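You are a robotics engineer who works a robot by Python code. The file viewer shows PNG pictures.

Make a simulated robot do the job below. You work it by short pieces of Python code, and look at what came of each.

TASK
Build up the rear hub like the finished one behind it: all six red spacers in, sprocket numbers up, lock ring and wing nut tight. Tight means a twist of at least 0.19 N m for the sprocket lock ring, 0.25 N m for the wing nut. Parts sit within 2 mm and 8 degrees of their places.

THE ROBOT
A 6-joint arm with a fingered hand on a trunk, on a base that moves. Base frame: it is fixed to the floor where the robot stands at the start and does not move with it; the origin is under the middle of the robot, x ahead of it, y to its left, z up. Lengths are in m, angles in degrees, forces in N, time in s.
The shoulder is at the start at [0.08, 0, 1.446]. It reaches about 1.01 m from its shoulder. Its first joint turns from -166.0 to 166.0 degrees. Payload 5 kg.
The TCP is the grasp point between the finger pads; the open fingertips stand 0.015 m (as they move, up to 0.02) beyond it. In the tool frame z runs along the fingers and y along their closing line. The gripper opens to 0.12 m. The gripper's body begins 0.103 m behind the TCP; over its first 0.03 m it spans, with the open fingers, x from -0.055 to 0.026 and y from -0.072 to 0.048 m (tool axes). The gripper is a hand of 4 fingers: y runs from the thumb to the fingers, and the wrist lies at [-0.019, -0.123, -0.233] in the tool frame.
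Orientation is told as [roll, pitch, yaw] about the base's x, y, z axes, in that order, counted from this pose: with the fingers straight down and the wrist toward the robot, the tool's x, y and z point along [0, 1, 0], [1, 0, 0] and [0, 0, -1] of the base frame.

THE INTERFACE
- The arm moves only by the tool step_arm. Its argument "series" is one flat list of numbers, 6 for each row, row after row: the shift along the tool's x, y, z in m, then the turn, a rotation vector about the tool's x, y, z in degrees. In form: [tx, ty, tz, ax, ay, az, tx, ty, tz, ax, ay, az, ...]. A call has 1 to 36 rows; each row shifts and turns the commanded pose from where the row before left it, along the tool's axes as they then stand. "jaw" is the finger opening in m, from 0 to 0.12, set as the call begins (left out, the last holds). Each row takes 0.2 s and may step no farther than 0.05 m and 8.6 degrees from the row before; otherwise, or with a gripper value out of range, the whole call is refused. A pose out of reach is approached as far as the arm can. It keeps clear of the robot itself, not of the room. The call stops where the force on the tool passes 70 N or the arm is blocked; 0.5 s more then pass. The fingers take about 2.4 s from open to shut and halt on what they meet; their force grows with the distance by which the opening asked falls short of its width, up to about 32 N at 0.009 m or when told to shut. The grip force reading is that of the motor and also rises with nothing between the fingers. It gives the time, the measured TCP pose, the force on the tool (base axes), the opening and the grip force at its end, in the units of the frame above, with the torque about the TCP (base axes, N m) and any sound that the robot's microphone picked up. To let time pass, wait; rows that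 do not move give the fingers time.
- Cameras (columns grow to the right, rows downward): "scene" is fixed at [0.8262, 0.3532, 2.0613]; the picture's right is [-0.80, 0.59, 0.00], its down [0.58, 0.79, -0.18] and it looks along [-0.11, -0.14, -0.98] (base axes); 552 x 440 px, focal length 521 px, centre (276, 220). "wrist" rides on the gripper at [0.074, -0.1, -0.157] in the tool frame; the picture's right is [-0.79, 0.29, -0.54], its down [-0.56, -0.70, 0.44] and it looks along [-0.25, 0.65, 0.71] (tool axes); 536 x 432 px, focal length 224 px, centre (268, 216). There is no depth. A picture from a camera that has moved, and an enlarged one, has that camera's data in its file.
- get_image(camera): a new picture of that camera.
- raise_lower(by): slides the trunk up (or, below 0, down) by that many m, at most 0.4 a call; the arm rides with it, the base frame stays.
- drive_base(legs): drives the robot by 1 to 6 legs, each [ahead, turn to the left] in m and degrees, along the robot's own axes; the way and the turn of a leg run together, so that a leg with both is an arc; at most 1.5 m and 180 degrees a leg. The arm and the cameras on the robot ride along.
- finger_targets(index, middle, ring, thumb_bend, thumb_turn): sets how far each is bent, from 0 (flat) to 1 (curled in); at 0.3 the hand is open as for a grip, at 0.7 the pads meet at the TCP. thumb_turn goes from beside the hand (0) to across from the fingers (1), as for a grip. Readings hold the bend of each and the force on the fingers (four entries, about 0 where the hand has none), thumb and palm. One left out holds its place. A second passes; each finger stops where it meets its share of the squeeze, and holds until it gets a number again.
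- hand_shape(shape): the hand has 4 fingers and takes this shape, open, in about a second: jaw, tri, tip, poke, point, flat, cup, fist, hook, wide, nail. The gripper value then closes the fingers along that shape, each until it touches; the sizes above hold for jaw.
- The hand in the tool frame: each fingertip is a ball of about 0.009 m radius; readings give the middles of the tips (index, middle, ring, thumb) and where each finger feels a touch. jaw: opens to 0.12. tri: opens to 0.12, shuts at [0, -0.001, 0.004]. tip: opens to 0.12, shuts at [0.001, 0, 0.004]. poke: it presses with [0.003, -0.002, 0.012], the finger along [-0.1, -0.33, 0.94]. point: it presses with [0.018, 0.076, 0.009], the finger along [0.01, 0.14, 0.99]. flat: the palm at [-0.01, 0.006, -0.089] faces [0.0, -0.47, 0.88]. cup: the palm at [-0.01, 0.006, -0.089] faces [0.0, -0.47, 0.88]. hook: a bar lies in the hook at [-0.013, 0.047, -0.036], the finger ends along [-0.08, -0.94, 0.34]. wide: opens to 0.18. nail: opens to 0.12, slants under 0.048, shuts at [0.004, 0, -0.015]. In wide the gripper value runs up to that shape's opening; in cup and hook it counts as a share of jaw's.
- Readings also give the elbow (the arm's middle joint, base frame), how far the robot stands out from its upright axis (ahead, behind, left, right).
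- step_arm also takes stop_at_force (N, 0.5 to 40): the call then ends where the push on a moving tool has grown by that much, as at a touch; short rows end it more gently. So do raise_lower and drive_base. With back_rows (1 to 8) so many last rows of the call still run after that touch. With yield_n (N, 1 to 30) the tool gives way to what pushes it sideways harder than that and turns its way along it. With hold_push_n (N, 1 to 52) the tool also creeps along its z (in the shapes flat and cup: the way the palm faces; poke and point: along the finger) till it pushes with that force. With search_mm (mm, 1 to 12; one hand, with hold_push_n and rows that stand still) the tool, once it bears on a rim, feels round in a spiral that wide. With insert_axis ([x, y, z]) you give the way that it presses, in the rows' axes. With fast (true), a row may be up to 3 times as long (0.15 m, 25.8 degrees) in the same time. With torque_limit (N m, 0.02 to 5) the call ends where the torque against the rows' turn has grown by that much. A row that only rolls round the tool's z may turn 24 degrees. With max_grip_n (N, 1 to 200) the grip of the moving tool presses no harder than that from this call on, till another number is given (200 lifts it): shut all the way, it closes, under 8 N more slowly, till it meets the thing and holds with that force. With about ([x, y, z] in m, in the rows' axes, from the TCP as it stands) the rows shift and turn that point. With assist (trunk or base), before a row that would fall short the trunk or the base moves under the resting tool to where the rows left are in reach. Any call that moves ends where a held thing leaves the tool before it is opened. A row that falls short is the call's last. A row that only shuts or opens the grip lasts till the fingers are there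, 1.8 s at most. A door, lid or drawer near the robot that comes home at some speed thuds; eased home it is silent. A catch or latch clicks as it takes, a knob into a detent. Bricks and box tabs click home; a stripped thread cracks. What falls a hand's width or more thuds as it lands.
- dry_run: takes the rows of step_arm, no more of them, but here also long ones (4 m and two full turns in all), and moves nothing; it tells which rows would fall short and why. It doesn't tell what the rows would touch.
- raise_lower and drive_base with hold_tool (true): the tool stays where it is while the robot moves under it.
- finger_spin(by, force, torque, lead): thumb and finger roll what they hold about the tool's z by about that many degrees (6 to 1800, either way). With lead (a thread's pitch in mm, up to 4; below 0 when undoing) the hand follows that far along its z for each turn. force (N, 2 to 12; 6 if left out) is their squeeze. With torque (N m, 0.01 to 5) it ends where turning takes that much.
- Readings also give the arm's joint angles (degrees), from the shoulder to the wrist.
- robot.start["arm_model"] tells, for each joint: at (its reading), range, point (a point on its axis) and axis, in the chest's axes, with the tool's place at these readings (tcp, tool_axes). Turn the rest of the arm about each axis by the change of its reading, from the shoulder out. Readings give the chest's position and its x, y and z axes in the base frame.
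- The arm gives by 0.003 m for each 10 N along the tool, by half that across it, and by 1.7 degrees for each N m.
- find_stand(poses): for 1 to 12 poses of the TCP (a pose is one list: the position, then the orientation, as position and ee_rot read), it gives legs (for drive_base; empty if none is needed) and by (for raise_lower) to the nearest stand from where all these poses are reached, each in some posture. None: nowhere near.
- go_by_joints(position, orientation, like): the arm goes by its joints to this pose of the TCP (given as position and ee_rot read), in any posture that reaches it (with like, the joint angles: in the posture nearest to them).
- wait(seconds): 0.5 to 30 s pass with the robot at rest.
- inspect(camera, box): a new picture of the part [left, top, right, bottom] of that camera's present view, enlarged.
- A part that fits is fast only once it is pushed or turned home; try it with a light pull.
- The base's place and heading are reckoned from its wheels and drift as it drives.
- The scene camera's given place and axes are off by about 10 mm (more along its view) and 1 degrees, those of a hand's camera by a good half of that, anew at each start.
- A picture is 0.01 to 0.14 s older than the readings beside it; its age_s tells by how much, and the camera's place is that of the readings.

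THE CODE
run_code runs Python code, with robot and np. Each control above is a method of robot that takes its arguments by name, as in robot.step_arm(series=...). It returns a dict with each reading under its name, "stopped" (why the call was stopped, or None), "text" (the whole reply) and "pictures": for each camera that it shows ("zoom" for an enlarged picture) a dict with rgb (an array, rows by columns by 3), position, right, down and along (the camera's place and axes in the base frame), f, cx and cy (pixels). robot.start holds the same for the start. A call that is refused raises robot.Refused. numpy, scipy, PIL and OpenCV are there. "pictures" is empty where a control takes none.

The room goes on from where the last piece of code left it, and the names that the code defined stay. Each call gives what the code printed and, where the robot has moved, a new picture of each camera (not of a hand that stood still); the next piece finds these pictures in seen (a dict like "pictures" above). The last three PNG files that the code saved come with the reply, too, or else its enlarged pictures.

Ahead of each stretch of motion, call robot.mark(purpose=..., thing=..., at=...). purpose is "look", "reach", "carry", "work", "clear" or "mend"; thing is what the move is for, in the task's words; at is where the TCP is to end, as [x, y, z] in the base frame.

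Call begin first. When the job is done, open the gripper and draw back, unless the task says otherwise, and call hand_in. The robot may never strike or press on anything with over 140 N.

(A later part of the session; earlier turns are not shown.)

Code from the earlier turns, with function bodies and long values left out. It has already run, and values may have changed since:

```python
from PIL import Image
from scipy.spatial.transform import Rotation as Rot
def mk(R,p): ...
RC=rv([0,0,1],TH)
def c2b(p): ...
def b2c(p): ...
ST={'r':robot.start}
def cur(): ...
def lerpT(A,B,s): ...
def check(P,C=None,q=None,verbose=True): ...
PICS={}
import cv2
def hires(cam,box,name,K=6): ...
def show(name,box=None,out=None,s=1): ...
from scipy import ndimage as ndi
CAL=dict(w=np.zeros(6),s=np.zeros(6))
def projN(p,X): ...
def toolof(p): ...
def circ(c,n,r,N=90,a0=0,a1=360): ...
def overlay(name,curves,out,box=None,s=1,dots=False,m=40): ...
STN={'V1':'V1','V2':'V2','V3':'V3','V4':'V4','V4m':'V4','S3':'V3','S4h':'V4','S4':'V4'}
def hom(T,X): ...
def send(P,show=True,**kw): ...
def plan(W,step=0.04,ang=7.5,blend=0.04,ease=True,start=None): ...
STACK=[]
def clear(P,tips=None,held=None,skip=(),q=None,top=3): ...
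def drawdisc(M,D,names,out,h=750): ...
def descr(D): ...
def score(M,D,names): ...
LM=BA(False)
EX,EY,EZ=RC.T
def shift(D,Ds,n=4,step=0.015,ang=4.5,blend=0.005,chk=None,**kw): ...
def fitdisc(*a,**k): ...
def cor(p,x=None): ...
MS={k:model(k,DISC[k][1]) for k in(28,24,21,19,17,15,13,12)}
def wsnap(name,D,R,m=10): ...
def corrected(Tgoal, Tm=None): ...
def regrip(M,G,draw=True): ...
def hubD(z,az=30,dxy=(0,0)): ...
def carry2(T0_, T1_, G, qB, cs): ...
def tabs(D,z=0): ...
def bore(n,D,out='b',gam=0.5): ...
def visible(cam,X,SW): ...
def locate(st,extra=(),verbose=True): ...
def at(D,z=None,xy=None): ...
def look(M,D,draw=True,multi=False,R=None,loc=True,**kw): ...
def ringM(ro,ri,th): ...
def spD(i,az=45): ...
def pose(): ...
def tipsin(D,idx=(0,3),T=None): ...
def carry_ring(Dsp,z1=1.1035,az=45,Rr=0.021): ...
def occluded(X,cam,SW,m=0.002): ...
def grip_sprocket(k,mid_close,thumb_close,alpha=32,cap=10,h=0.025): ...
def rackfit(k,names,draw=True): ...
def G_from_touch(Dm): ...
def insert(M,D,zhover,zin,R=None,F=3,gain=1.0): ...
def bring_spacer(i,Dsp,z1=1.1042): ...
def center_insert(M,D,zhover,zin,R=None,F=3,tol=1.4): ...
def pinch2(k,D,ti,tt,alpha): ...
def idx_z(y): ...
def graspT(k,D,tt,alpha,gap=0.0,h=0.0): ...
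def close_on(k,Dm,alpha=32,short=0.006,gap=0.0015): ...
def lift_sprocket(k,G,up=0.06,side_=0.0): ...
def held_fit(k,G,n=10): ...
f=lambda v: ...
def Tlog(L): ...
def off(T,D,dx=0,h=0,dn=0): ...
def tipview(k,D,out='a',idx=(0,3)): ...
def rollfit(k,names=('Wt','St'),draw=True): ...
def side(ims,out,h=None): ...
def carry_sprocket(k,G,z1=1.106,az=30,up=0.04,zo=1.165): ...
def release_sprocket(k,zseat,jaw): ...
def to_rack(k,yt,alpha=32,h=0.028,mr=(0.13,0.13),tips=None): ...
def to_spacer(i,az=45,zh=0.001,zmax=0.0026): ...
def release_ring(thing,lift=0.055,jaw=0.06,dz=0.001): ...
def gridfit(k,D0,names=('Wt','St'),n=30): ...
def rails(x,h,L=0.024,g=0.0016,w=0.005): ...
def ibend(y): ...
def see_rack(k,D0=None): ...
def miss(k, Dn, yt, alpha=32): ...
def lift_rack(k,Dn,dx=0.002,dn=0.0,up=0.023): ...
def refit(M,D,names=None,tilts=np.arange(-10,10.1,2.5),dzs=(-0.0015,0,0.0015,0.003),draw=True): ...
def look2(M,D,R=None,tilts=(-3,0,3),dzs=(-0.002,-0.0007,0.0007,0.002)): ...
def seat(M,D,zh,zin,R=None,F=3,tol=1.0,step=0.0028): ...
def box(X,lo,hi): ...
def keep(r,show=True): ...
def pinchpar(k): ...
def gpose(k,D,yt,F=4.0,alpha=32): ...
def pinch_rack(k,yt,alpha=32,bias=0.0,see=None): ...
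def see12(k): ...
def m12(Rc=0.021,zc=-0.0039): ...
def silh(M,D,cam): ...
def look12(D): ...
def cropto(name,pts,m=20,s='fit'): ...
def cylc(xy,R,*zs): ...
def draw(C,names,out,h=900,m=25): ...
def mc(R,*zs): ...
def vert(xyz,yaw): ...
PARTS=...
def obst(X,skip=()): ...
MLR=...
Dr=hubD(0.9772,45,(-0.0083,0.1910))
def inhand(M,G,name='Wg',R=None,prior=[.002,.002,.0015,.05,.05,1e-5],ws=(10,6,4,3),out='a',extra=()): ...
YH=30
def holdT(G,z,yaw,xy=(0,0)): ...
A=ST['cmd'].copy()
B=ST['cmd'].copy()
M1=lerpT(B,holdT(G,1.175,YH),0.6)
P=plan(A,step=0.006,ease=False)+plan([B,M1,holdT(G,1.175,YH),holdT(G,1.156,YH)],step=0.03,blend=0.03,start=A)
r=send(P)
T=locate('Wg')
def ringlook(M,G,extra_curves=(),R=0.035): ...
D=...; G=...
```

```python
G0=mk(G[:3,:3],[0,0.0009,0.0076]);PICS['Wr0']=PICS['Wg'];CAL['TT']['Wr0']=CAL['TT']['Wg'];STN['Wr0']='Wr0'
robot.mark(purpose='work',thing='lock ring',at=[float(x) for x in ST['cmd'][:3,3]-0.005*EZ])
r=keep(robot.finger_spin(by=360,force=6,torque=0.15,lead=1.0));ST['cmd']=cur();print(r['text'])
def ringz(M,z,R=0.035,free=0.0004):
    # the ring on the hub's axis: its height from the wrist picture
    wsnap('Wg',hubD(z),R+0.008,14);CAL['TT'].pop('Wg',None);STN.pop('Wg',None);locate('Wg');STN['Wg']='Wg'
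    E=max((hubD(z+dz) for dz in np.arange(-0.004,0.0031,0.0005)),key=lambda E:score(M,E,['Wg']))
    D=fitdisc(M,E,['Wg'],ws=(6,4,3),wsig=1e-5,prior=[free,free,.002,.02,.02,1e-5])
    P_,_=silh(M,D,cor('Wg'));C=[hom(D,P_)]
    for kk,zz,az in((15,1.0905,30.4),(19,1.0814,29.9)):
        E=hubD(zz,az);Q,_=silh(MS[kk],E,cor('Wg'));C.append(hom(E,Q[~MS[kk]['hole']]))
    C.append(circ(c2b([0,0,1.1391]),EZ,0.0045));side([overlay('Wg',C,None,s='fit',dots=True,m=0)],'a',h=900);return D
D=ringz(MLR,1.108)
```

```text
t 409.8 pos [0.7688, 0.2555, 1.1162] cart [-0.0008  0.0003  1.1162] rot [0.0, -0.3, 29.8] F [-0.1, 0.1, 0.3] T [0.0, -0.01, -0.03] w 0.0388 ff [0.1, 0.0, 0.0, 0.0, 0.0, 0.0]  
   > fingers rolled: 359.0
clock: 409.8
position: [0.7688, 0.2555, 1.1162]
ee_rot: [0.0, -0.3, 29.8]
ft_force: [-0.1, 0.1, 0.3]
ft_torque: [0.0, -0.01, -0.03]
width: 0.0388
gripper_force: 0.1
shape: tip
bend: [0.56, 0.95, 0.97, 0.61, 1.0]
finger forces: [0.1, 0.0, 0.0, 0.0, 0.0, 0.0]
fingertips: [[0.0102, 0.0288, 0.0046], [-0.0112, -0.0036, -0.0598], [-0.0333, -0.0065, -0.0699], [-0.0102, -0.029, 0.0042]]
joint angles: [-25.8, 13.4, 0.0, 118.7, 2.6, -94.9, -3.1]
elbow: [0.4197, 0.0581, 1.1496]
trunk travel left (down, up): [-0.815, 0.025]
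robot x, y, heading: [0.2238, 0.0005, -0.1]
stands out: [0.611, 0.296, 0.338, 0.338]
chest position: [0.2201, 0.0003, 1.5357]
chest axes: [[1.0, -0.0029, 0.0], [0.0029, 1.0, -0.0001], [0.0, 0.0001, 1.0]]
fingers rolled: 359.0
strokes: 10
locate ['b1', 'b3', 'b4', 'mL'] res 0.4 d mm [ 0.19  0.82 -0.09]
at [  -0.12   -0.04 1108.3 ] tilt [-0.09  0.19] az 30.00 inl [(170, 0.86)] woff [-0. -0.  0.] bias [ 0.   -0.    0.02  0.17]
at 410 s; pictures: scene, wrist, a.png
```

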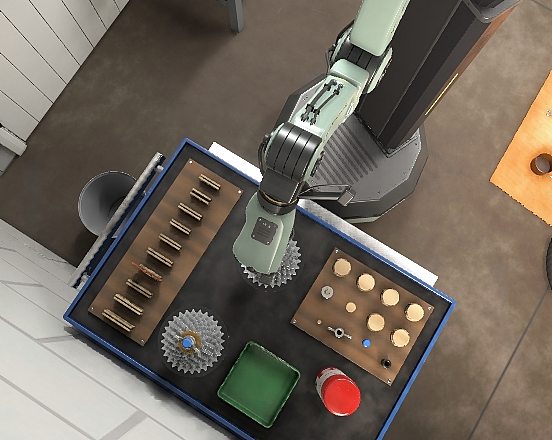

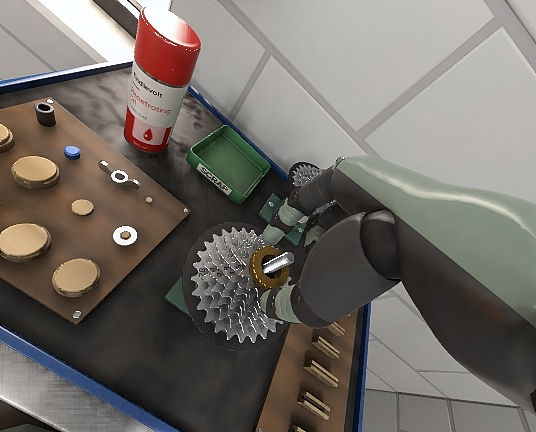

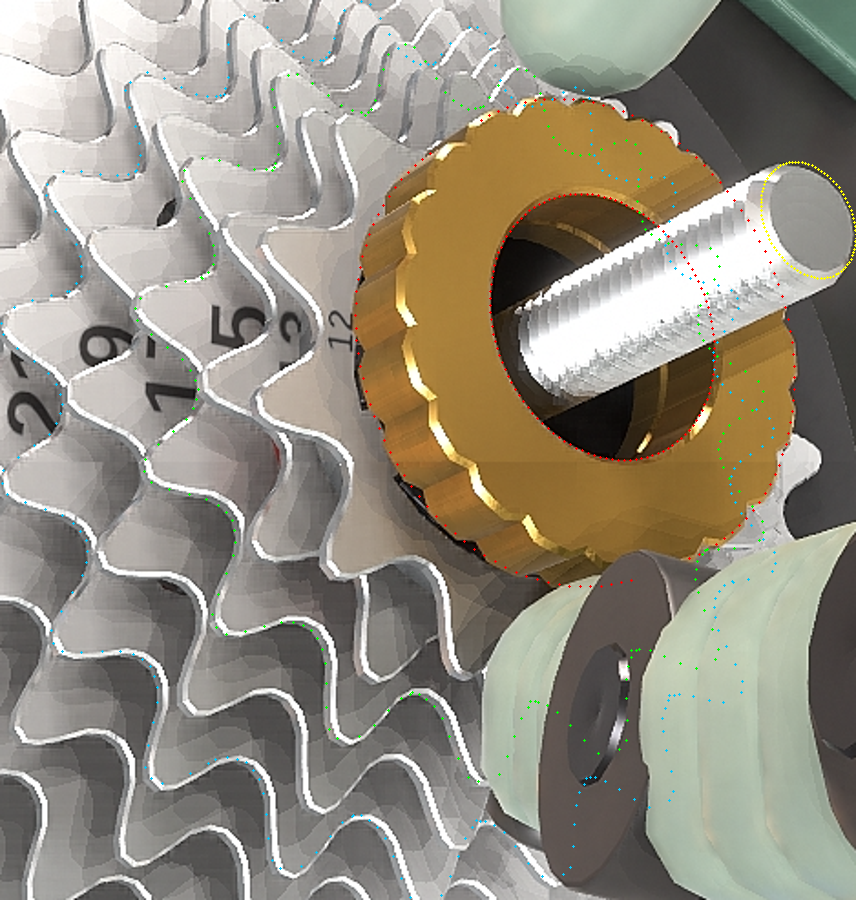

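```python
import inspect as _ins
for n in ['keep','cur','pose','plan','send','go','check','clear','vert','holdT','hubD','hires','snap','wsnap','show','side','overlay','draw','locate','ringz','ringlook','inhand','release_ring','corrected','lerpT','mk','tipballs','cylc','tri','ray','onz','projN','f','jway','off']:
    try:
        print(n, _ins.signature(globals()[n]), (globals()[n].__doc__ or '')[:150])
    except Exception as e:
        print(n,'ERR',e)
print(ST.keys())
print(PARTS)
print(STACK)
pose()
C=hires('wrist',[150,80,390,280],'tmpW') if False else None
```

```text
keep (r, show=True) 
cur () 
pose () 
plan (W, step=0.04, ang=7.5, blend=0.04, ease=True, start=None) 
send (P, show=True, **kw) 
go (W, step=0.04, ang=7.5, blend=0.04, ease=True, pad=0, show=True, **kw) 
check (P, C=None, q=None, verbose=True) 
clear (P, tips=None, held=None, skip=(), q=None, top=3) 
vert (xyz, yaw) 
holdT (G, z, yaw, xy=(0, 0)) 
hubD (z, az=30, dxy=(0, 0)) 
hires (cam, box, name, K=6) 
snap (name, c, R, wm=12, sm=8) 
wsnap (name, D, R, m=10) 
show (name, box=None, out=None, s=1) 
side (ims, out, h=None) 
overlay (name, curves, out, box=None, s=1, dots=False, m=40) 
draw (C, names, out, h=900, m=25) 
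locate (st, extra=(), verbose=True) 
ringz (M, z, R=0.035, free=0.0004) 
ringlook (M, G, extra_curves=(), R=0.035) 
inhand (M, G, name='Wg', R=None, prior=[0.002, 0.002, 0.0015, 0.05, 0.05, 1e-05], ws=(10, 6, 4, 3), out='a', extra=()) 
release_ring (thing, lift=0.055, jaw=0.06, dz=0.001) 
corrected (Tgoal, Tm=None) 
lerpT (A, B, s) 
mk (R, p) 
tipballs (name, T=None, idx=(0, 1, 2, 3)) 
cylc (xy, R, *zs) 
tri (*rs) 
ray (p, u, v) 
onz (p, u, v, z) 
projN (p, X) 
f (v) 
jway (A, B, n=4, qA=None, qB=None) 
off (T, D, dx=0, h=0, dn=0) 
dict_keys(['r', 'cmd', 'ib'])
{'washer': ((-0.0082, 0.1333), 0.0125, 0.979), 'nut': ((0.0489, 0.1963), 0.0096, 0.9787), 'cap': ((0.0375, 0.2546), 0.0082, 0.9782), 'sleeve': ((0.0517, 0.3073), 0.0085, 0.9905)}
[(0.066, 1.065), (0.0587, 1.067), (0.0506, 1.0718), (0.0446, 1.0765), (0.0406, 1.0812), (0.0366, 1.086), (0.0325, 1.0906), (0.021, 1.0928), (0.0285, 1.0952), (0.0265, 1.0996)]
at 410 s; pictures: none, as the robot has not moved
```

```python
D=ringz(MLR,1.1083);print(descr(D))
```

```text
locate ['b1', 'b3', 'b4', 'mL'] res 0.3 d mm [ 0.19  0.81 -0.1 ]
at [  -0.14   -0.03 1108.31] tilt [-0.1   0.19] az 30.00 inl [(170, 0.86)] woff [-0. -0.  0.] bias [0.   0.   0.02 0.17]
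at [  -0.14   -0.03 1108.31] tilt [-0.1   0.19] az 30.00
at 410 s; pictures: a.png
```

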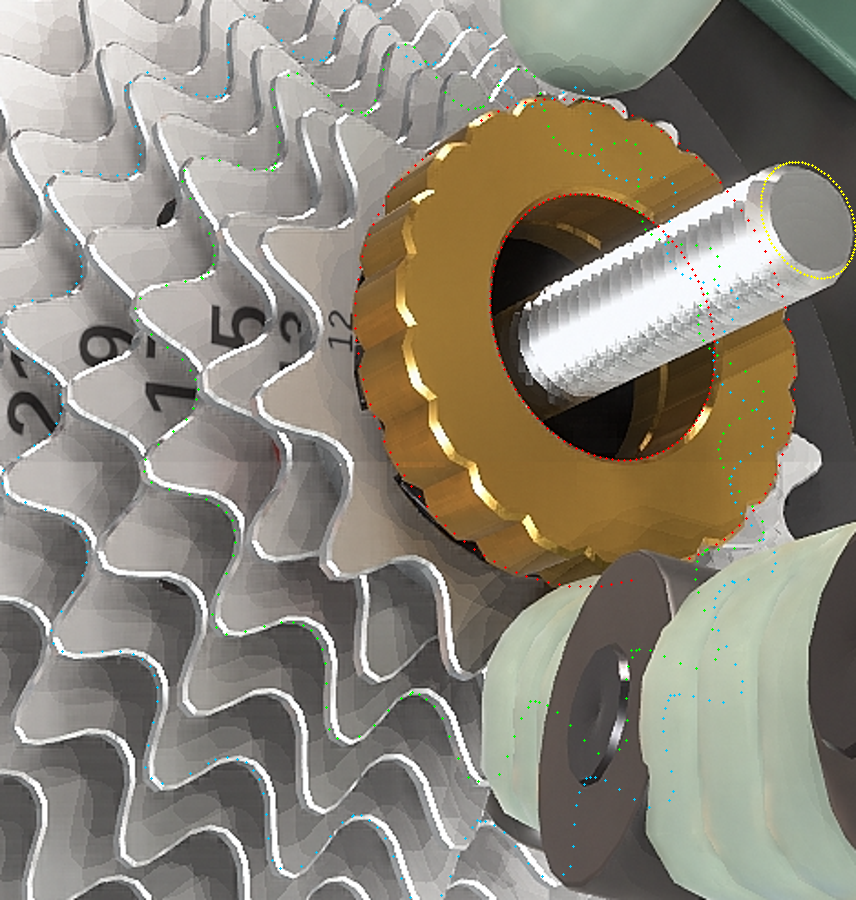

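```python
robot.mark(purpose='work',thing='lock ring',at=[float(x) for x in cur()[:3,3]-0.002*EZ])
r=keep(robot.finger_spin(by=1080,force=6,torque=0.15,lead=0.6));ST['cmd']=cur()
print(r['text'])
D=ringz(MLR,1.1055);print(descr(D))
```

```text
t 471.4 pos [0.7677, 0.2567, 1.1162] cart [-0.0014  0.0018  1.1162] rot [0.0, -0.3, 29.8] F [-0.2, -0.7, 0.0] T [-0.02, 0.03, -0.04] w 0.0357 ff [0.0, 0.0, 0.0, 0.1, 0.0, 0.1]  
   > fingers rolled: 1076.0
clock: 471.4
position: [0.7677, 0.2567, 1.1162]
ee_rot: [0.0, -0.3, 29.8]
ft_force: [-0.2, -0.7, 0.0]
mean force: [-1.02, -1.11, 0.05]
ft_torque: [-0.02, 0.03, -0.04]
width: 0.0357
gripper_force: 0.0
shape: tip
bend: [0.57, 0.95, 0.97, 0.63, 1.0]
finger forces: [0.0, 0.0, 0.0, 0.1, 0.0, 0.1]
fingertips: [[0.0102, 0.0288, 0.0046], [-0.0112, -0.0036, -0.0598], [-0.0327, -0.0074, -0.0705], [-0.0106, -0.0285, 0.0035]]
joint angles: [-25.8, 13.5, 0.0, 118.8, 2.6, -95.1, -3.1]
elbow: [0.4197, 0.0581, 1.1496]
trunk travel left (down, up): [-0.815, 0.025]
robot x, y, heading: [0.2238, 0.0005, -0.1]
stands out: [0.611, 0.296, 0.338, 0.338]
chest position: [0.2202, 0.0002, 1.5357]
chest axes: [[1.0, -0.0029, 0.0], [0.0029, 1.0, 0.0], [0.0, 0.0, 1.0]]
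fingers rolled: 1076.0
strokes: 30
locate ['b1', 'b3', 'b4', 'mL'] res 0.5 d mm [-0.03  0.31  0.15]
at [  -0.18   -0.16 1104.93] tilt [-0.17  0.23] az 30.00 inl [(169, 0.86)] woff [-0. -0.  0.] bias [ 0.   -0.    0.    0.18]
at [  -0.18   -0.16 1104.93] tilt [-0.17  0.23] az 30.00
at 471 s; pictures: scene, wrist, a.png
```

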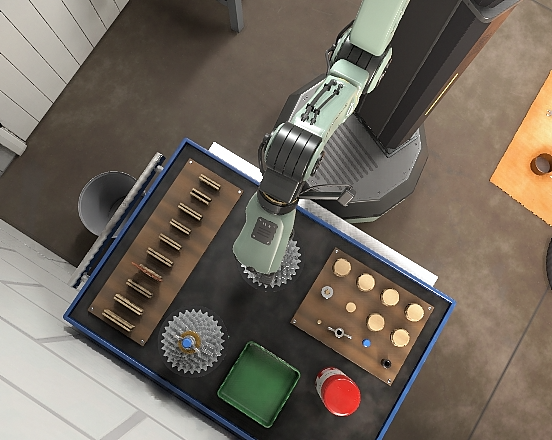

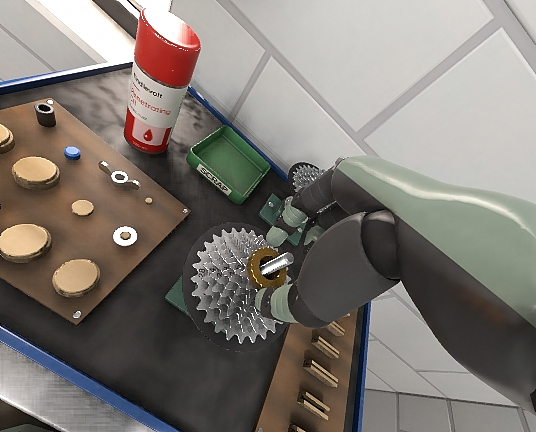

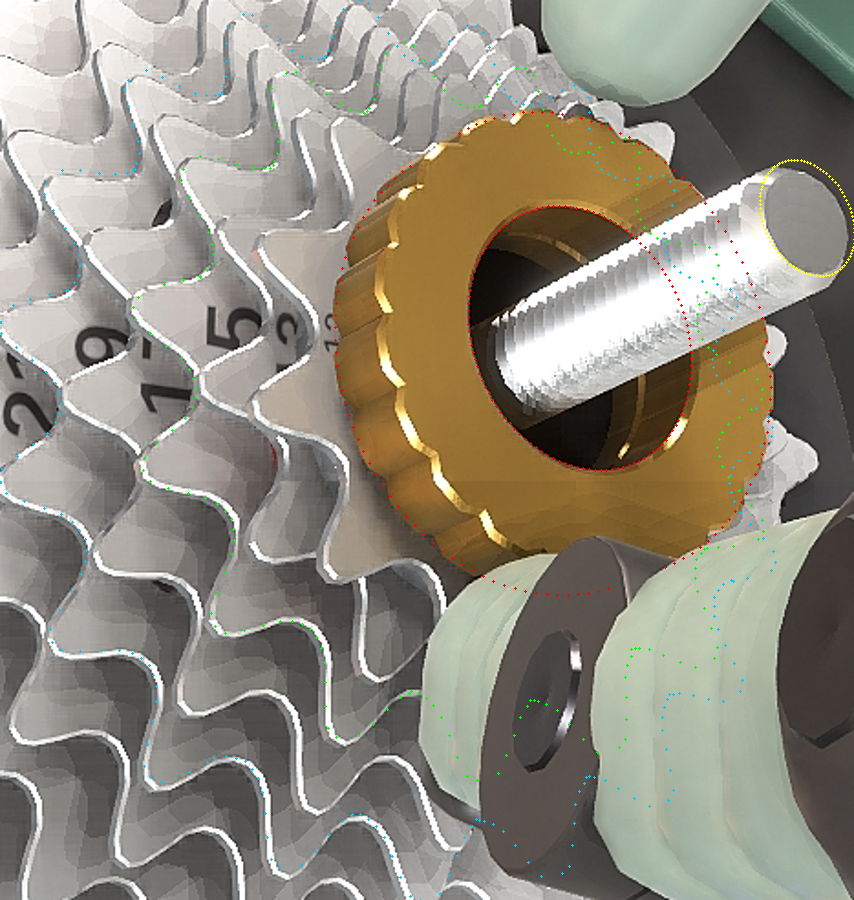

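```python
T=CAL['TT']['Wg'];print('tool',f(b2c(T[:3,3])), f(b2c(cur()[:3,3])))
for i in (0,3):
    p=b2c(hom(T,np.array([ST['r']['fingertips'][i]]))[0]);print(i,f(p),'r',round(np.hypot(*p[:2])*1000,1))
print(MLR.keys(), MLR['R'])
print(np.degrees(Rot.from_matrix(T[:3,:3]@cur()[:3,:3].T).as_rotvec()))
```

```text
tool -1.6 0.1 1116.5 -1.4 1.8 1116.2
0 25.8 13.7 1112.0 r 29.2
3 -28.6 -13.8 1112.9 r 31.7
dict_keys(['P', 'n', 'th', 'R', 'N', 'hole', 'zlo', 'zhi', 'use', 'hole0']) 0.02
[-0.0401  0.0259 -0.0945]
at 471 s; pictures: none, as the robot has not moved
```

```python
T=ST['cmd'].copy();T[:3,3]+=RC@np.array([0.0011,-0.0001,-0.0023])
robot.mark(purpose='work',thing='lock ring',at=[float(x) for x in T[:3,3]])
send([T]);
r=keep(robot.finger_spin(by=540,force=8,torque=0.12,lead=0.3));ST['cmd']=cur()
print(r['text'])
D=ringz(MLR,1.1042);print(descr(D))
T=CAL['TT']['Wg'];print('tool',f(b2c(T[:3,3])))
```

```text
t 471.9 pos [0.77, 0.256, 1.114] cart [0.0005 0.0003 1.114 ] rot [0.0, -0.3, 29.8] F [-0.2, 0.0, -0.2] T [0.0, 0.01, -0.01] w 0.0434 ff [0.1, 0.0, 0.1, 0.1, 0.0, 0.1]  
   err mm [ 0.7 -1.4  0.1] deg [0. 0. 0.]
t 477.2 pos [0.7695, 0.2557, 1.1158] cart [-0.0001  0.0002  1.1158] rot [0.0, -0.3, 29.9] F [0.1, -0.5, -0.3] T [0.0, 0.01, -0.03] w 0.0444 ff [0.1, 0.0, 0.0, 0.0, 0.0, 0.0] STOP the twist at the wrist rose to the torque asked for
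   > fingers rolled: 32.0
clock: 477.2
position: [0.7695, 0.2557, 1.1158]
ee_rot: [0.0, -0.3, 29.9]
ft_force: [0.1, -0.5, -0.3]
mean force: [0.03, -0.28, 0.38]
ft_torque: [0.0, 0.01, -0.03]
width: 0.0444
gripper_force: 0.2
shape: tip
bend: [0.56, 0.96, 0.98, 0.55, 1.0]
finger forces: [0.1, 0.0, 0.0, 0.0, 0.0, 0.0]
fingertips: [[0.0002, 0.0296, 0.0038], [-0.0104, -0.0035, -0.0614], [-0.0324, -0.0067, -0.0695], [-0.0004, -0.0336, 0.0029]]
joint angles: [-25.8, 13.5, 0.0, 118.3, 2.7, -94.8, -3.2]
elbow: [0.4217, 0.0578, 1.1483]
trunk travel left (down, up): [-0.815, 0.025]
robot x, y, heading: [0.2238, 0.0005, -0.1]
stands out: [0.612, 0.296, 0.338, 0.338]
chest position: [0.2202, 0.0002, 1.5357]
chest axes: [[1.0, -0.0027, -0.0001], [0.0027, 1.0, 0.0], [0.0001, 0.0, 1.0]]
fingers rolled: 32.0
strokes: 1
stopped: the twist at the wrist rose to the torque asked for
locate ['b1', 'b3', 'b4', 'mL'] res 0.3 d mm [-0.18  0.69 -0.12]
at [  -0.03    0.07 1105.92] tilt [0.13 0.17] az 30.00 inl [(133, 0.89)] woff [-0.  0.  0.] bias [-0.   -0.    0.01  0.1 ]
at [  -0.03    0.07 1105.92] tilt [0.13 0.17] az 30.00
tool -0.2 0.4 1115.1
at 477 s; pictures: scene, wrist, a.png
```

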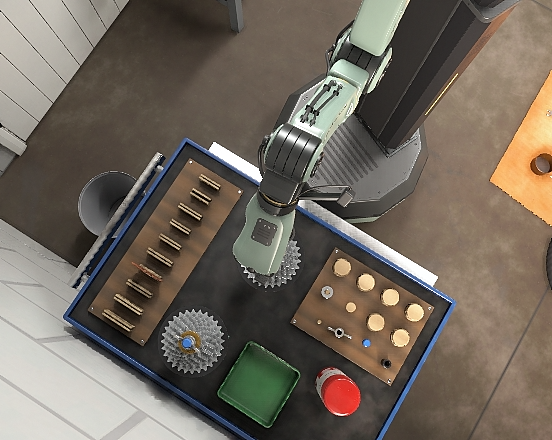

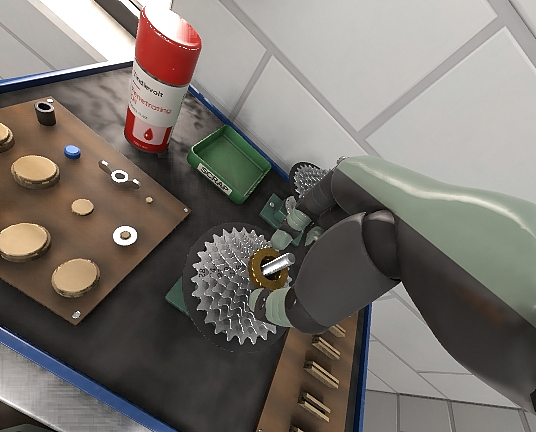

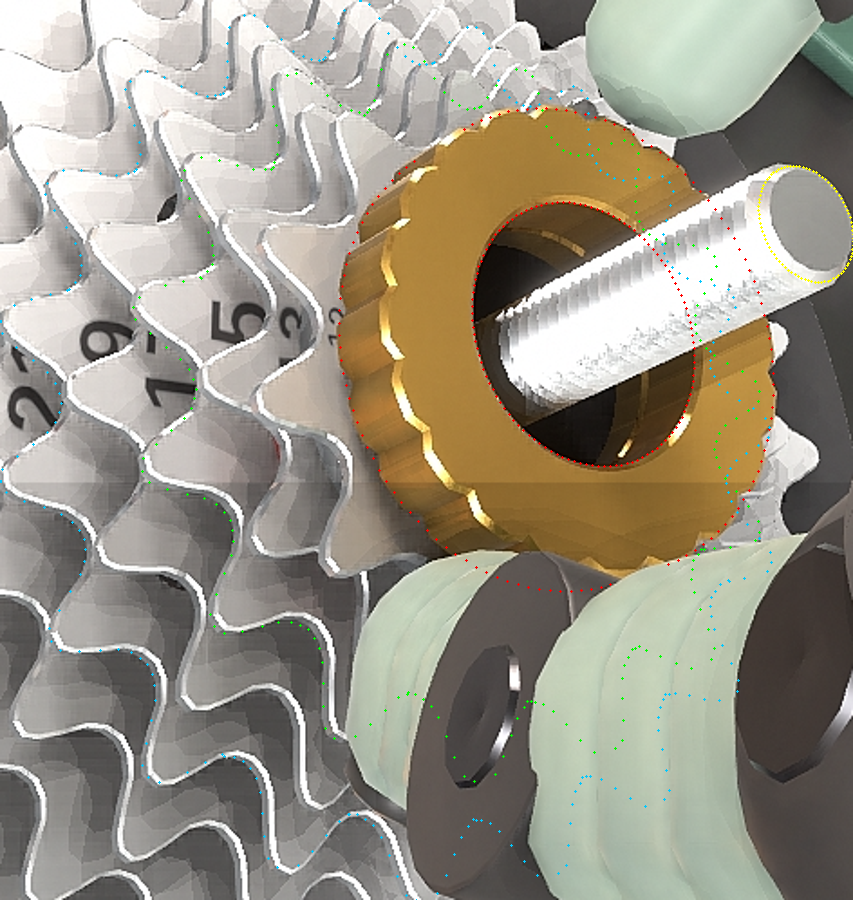

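```python
print({k:(MS[k]['R'],MS[k]['th']) for k in MS}, MLR['zlo'] if np.isscalar(MLR['zlo']) else (MLR['zlo'].min(),MLR['zlo'].max()), MLR['th'])
show('Wg',out='a',s=2)
```

```text
{28: (0.0587, 0.0018), 24: (0.0506, 0.0018), 21: (0.0446, 0.0018), 19: (0.0406, 0.0018), 17: (0.0366, 0.0018), 15: (0.0325, 0.0018), 13: (0.0285, 0.0018), 12: (0.0265, 0.0018)} (np.float64(-0.0035), np.float64(0.0035)) 0.007
at 477 s; pictures: a.png
```

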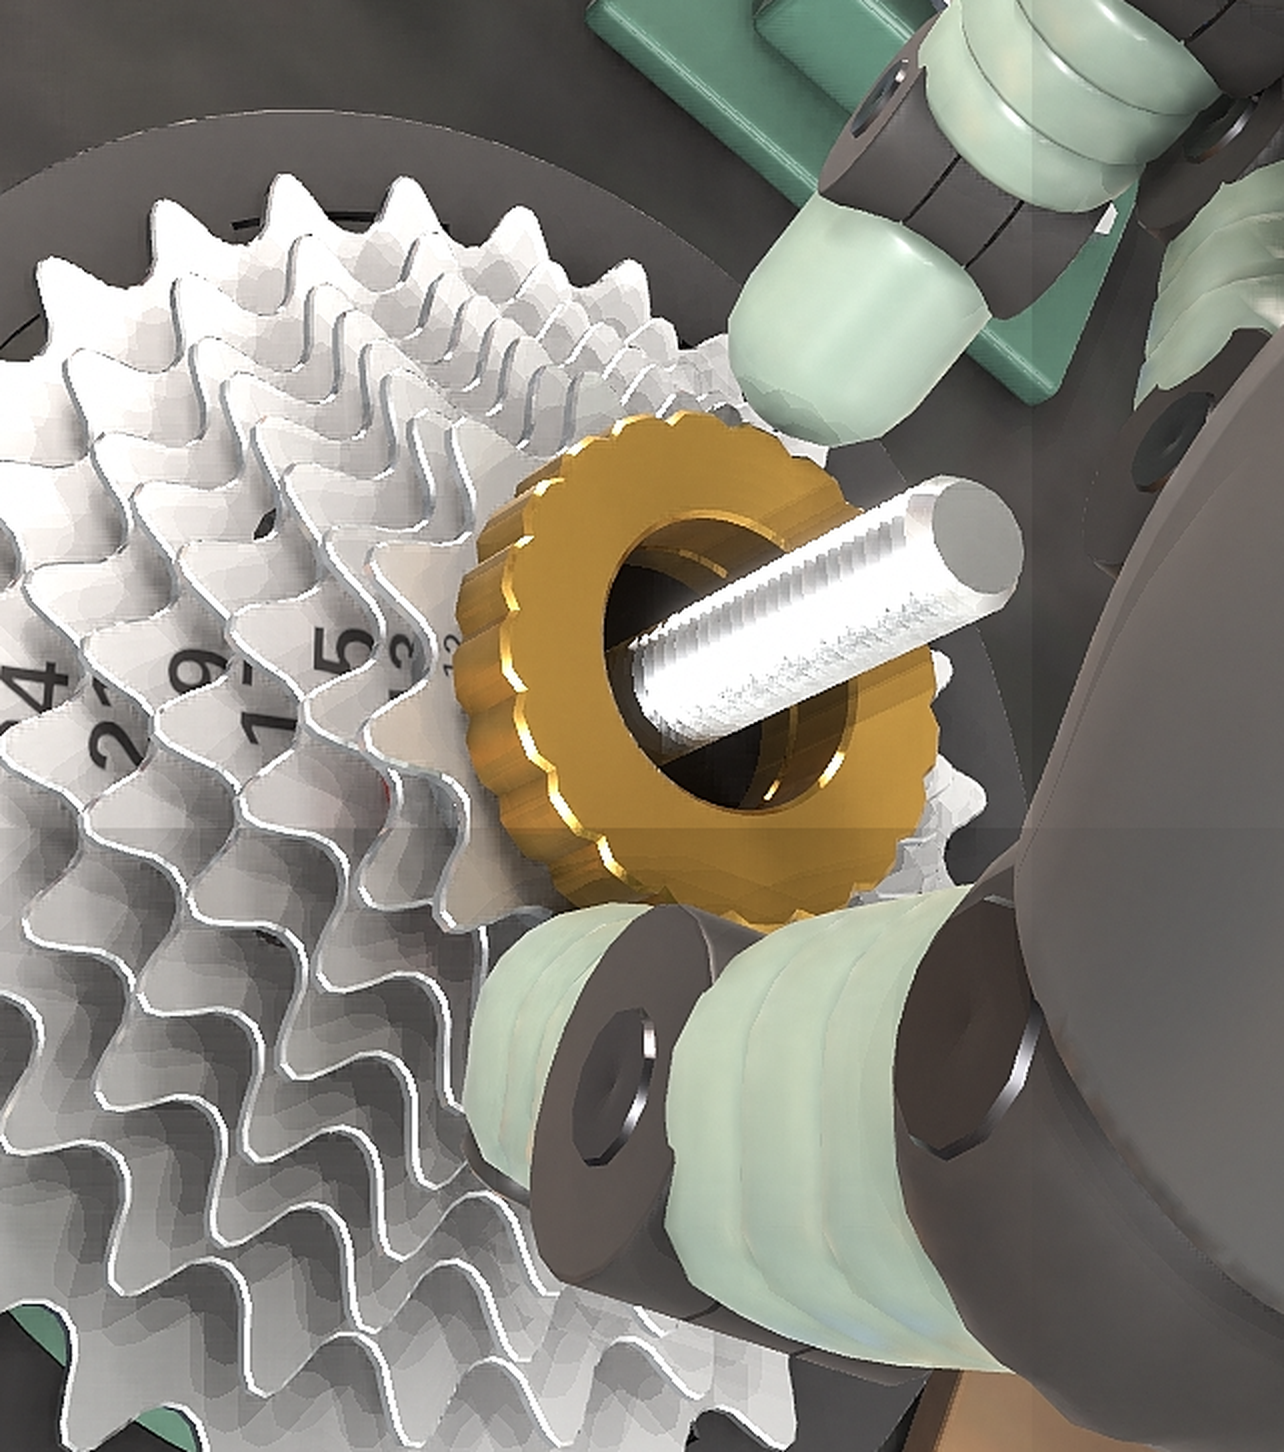

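```python
ZS={28:1.0661,24:1.0718,21:1.0765,19:1.0812,17:1.086,15:1.0906,13:1.0952,12:1.0995}
def sprshift(name,ks=(12,13,15,17,19),draw_=True):
    cam=cor(name);g=cam['rgb'].astype(np.float32).min(axis=2);rid=cv2.GaussianBlur(g,(0,0),0.9)-cv2.GaussianBlur(g,(0,0),3)
    res={};C=[]
    for k in ks:
        M=MS[k];P=M['P'][~M.get('hole0',M['hole'])];n=M['n'][~M.get('hole0',M['hole'])];best=(-1e9,)
        for az in np.arange(28,32.1,0.5):
            E=hubD(ZS[k],az);c=hom(np.linalg.inv(E),cam['position']);cd=c[:2]/np.linalg.norm(c[:2])
            ok=((P@cd)/np.linalg.norm(P,axis=1)>0.55)&((n@cd)>0.1)
            X=hom(E,np.c_[P[ok]-n[ok]*0.00015,np.full(ok.sum(),0.0008)]);U=projN(cam,X)
            for du in np.arange(-8,8.1,0.5):
                for dv in np.arange(-8,8.1,0.5):
                    s=ndi.map_coordinates(rid,[U[:,1]+dv-.5,U[:,0]+du-.5],order=1).mean()
                    if s>best[0]: best=(s,az,du,dv,len(U))
        res[k]=best;print(k,np.round(best,1))
    return res
res=sprshift('Wg')
cam=cor('Wg');print('px per mm z',projN(cam,c2b([0,0,1.106]))-projN(cam,c2b([0,0,1.105])))
```

```text
12 [ 9.5 28.5  0.   2.5 93. ]
13 [17.5 31.  -1.5  0.5 50. ]
15 [26.2 30.5 -2.  -1.5 60. ]
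17 [27.2 30.   0.   1.  65. ]
19 [29.4 29.5  0.5  2.5 73. ]
px per mm z [[ 3.5695 -1.7603]]
at 477 s; pictures: none, as the robot has not moved
```

```python
print([k for k in PICS if not k.startswith('lm_')])
for n in ('V1','V2'): print(n,PICS[n]['rgb'].shape,PICS[n]['cam'],f(b2c(cor(n)['position'])))
print({k:f(b2c(v)) for k,v in LM.items()})
side([Image.fromarray(PICS[n]['rgb']) for n in ('V1','V2')],'a',h=1000)
```

```text
['z1', 'z2', 'z3', 'z4', 'z5', 'z7', 'z8', 'v1_model', 'v1_hub', 'v1_base', 'V1', 'S1', 'V2', 'V3', 'S3', 'V4', 'S4', 'S4h', 'V4m', 'V5', 'W6', 'S6', 'a', 'b', 'c', 'W6f', 'S6t', 'W7', 'S7', 'W8', 'S8', 'W8f', 'W9', 'S9', 'W10', 'S10', 'W11', 'S11', 'W12', 'S12', 'Wt', 'St', 'Wg', 'W13', 'S13', 'W14', 'S14', 'W15', 'S15', 'tmp', 'Wx', 'W16', 'S16', 'Wb', 'W17', 'S17', 'Sg', 'W18', 'S18', 'W19', 'S19', 'W20', 'S20', 'W21', 'S21', 'W22', 'S22', 'W23', 'S23', 'W24', 'S24', 'W25', 'S25', 'W26', 'S26', 'W27', 'S27', 'W28', 'S28', 'Wr', 'Sr', 'W29', 'S29', 'W30', 'S30', 'Wp1', 'W31', 'S31', 'W32', 'S32', 'W33', 'S33', 'Wp2', 'W34', 'S34', 'W35', 'S35', 'Wp3', 'W36', 'S36', 'W37', 'S37', 'W38', 'S38', 'W39', 'S39', 'W40', 'S40', 'W41', 'S41', 'W42', 'S42', 'W43', 'S43', 'W44', 'S44', 'Wi', 'W45', 'S45', 'W46', 'S46', 'W47', 'S47', 'W48', 'S48', 'W49', 'S49', 'W50', 'S50', 'W51', 'S51', 'W52', 'S52', 'W53', 'S53', 'W54', 'S54', 'Sc', 'W55', 'S55', 'W56', 'S56', 'W57', 'S57', 'Wp4', 'W58', 'S58', 'W59', 'S59', 'W60', 'S60', 'W61', 'S61', 'W62', 'S62', 'W63', 'S63', 'W64', 'S64', 'W65', 'S65', 'W66', 'S66', 'W67', 'S67', 'W68', 'S68', 'W69', 'S69', 'W70', 'S70', 'W71', 'S71', 'W72', 'S72', 'W73', 'S73', 'W74', 'S74', 'W75', 'S75', 'Sp', 'Wa', 'Wh', 'Wr0']
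V1 (1752, 1920, 3) wrist -243.7 -14.2 1237.2
V2 (1812, 2400, 3) wrist -141.9 -18.4 1280.5
{'axle': '-0.0 -0.2 1139.1', 'b1': '-93.2 107.3 968.4', 'b2': '-92.9 333.2 968.4', 'b3': '78.3 333.0 968.4', 'b4': '78.0 107.1 968.4', 'cap': '210.0 -39.8 1141.3', 'h24a': '113.8 -184.6 1045.3', 'h24b': '112.6 -167.4 1018.2', 'h24c': '114.0 -216.8 1045.0', 'h28a': '226.9 -182.0 1057.4', 'h28b': '227.1 -163.9 1026.1', 'h28c': '227.0 -218.1 1057.3', 'hL': '-0.0 40.1 971.5', 'hR': '-0.3 -40.0 971.5', 'mL': '209.9 -0.0 971.5', 'mR': '210.0 -80.2 971.6', 'peg': '52.0 151.2 973.3', 'rfl': '277.5 -136.9 968.4', 'rnl': '-93.8 -136.9 968.3', 'rnr': '-93.7 -263.0 968.4', 'wpeg': '-8.0 133.3 982.2'}
at 477 s; pictures: a.png
```

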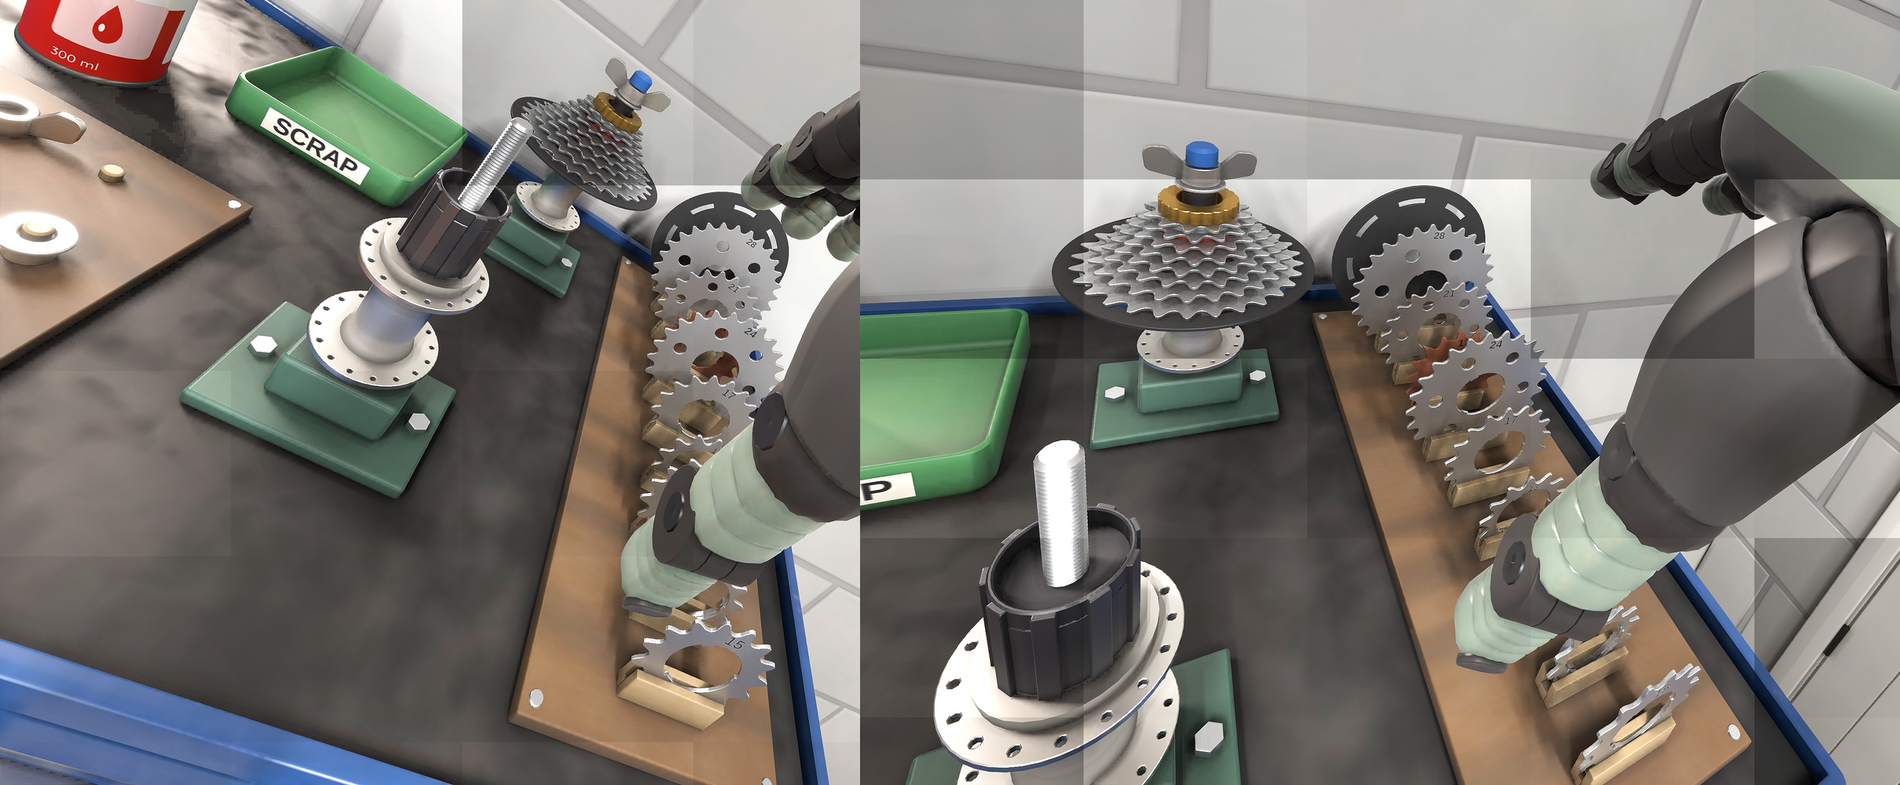

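```python
def modelov(name,zr=1.104,s=7,m=30):
    cam=cor(name);xy=(0.210,-0.0398);C=[]
    D=hubD(zr,30,xy);P_,_=silh(MLR,D,cam);C.append(hom(D,P_))
    C.append(circ(c2b([*xy,1.1004]),EZ,0.0265));C.append(circ(c2b([*xy,1.0961]),EZ,0.0285));C.append(circ(c2b([*xy,1.1413]),EZ,0.0075))
    return overlay(name,C,None,s=s,dots=True,m=m)
ims=[modelov('V2',s=5),modelov('V1',s=5)]
side(ims,'a',h=1000)
Dm=fitdisc(MLR,hubD(1.1045,30,(0.21,-0.0398)),['V1','V2'],hand=False,ws=(5,3,3),wsig=1e-5,prior=[.0004,.0004,.003,.01,.01,1e-5])
for n in ('V1','V2'): fitdisc(MLR,hubD(1.1045,30,(0.21,-0.0398)),[n],hand=False,ws=(5,3,3),wsig=1e-5,prior=[.0004,.0004,.003,.01,.01,1e-5])
```

```text
at [ 209.1   -40.19 1105.76] tilt [-0.82  0.4 ] az 30.00 inl [(219, 0.79), (239, 0.76)] woff [-0. -0.  0.] bias [-0.    0.    0.05  0.21]
at [ 209.91  -40.54 1105.71] tilt [-0.94 -0.06] az 30.00 inl [(220, 0.84)] woff [ 0. -0.  0.] bias [0.   0.   0.16 0.26]
at [ 209.91  -40.08 1105.16] tilt [0.31 0.02] az 30.00 inl [(240, 0.76)] woff [ 0. -0.  0.] bias [ 0.   -0.   -0.02  0.23]
at 477 s; pictures: a.png
```

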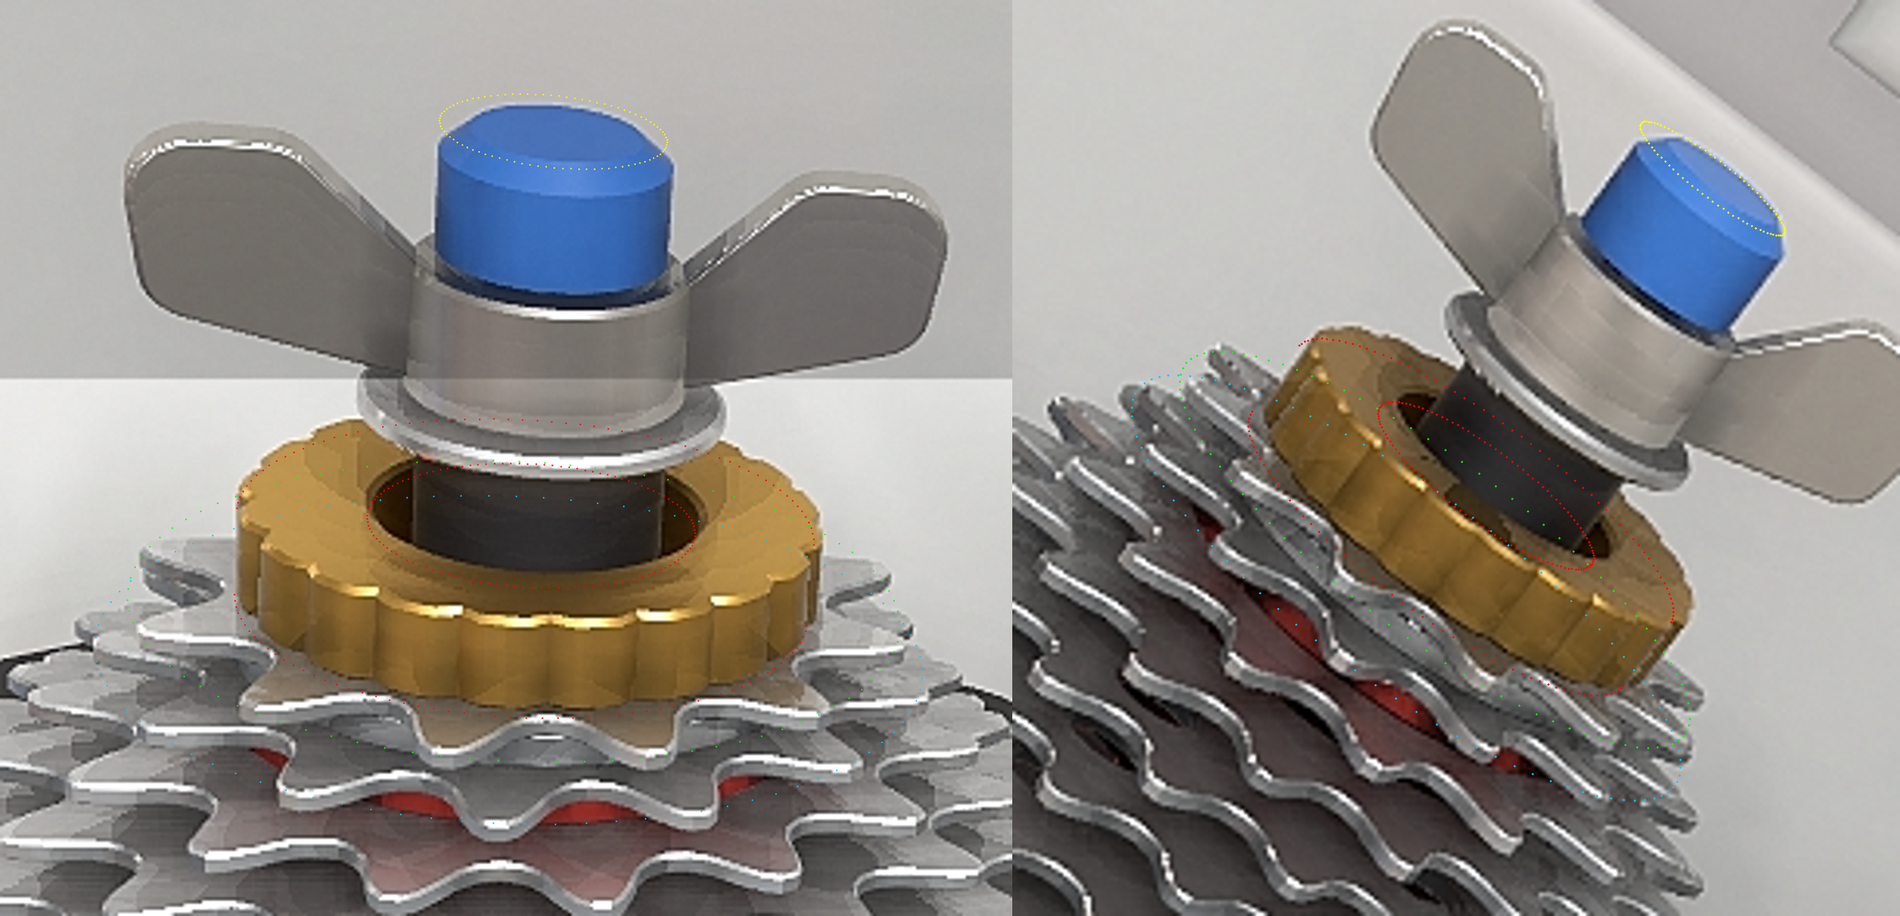

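```python
T=ST['cmd'].copy();T[:3,3]+=RC@np.array([0.0001,-0.0003,-0.0014])
robot.mark(purpose='work',thing='lock ring',at=[float(x) for x in T[:3,3]])
r=send([T]*5,jaw=0.028,max_grip_n=14)
print(r['text'])
D=ringz(MLR,1.1055);PICS['R0']=PICS['Wg']
T=CAL['TT']['Wg'];print('tool',f(b2c(T[:3,3])))
for i in (0,3):
    p=b2c(hom(T,np.array([ST['r']['fingertips'][i]]))[0]);print(i,f(p),'r',round(np.hypot(*p[:2])*1000,1))
```

```text
t 478.8 pos [0.7709, 0.2565, 1.1132] cart [0.0015 0.0004 1.1132] rot [0.0, -0.2, 29.8] F [-1.1, -0.6, 1.1] T [0.03, 0.0, -0.03] w 0.0362 ff [12.7, 0.0, 0.0, 0.0, 12.9, 0.0]  
   err mm [ 1.5  0.5 -1.2] deg [-0.01  0.1  -0.1 ]
clock: 478.8
position: [0.7709, 0.2565, 1.1132]
ee_rot: [0.0, -0.2, 29.8]
ft_force: [-1.1, -0.6, 1.1]
mean force: [-0.87, -0.05, 1.39]
ft_torque: [0.03, 0.0, -0.03]
width: 0.0362
gripper_force: 13.9
shape: tip
bend: [0.59, 0.97, 0.98, 0.58, 1.0]
finger forces: [12.7, 0.0, 0.0, 0.0, 12.9, 0.0]
fingertips: [[0.0008, 0.0239, 0.0041], [-0.0119, -0.0046, -0.0619], [-0.0323, -0.0089, -0.072], [0.0, -0.0281, 0.0025]]
touch: [[-0.0001, 0.0189, 0.0057], -, -, [0.0001, -0.022, 0.0047]]
joint angles: [-25.6, 13.5, 0.0, 118.1, 2.8, -94.5, -3.3]
elbow: [0.4209, 0.0574, 1.1458]
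joints allow a turn about the tool's z of: [70.0, -70.0]
trunk travel left (down, up): [-0.815, 0.025]
robot x, y, heading: [0.2238, 0.0005, -0.1]
stands out: [0.613, 0.296, 0.338, 0.338]
chest position: [0.2198, 0.0002, 1.5357]
chest axes: [[1.0, -0.0029, 0.0002], [0.0029, 1.0, 0.0], [-0.0002, 0.0, 1.0]]
locate ['b1', 'b3', 'b4', 'mL'] res 0.7 d mm [-0.02  1.23 -1.16]
at [  -0.09    0.   1105.98] tilt [0.05 0.45] az 30.00 inl [(112, 0.89)] woff [-0. -0. -0.] bias [ 0.   -0.    0.02  0.06]
tool 0.3 -0.8 1114.1
0 23.9 2.9 1110.0 r 24.1
3 -27.6 -4.2 1111.6 r 27.9
at 479 s; pictures: scene, wrist, a.png
```

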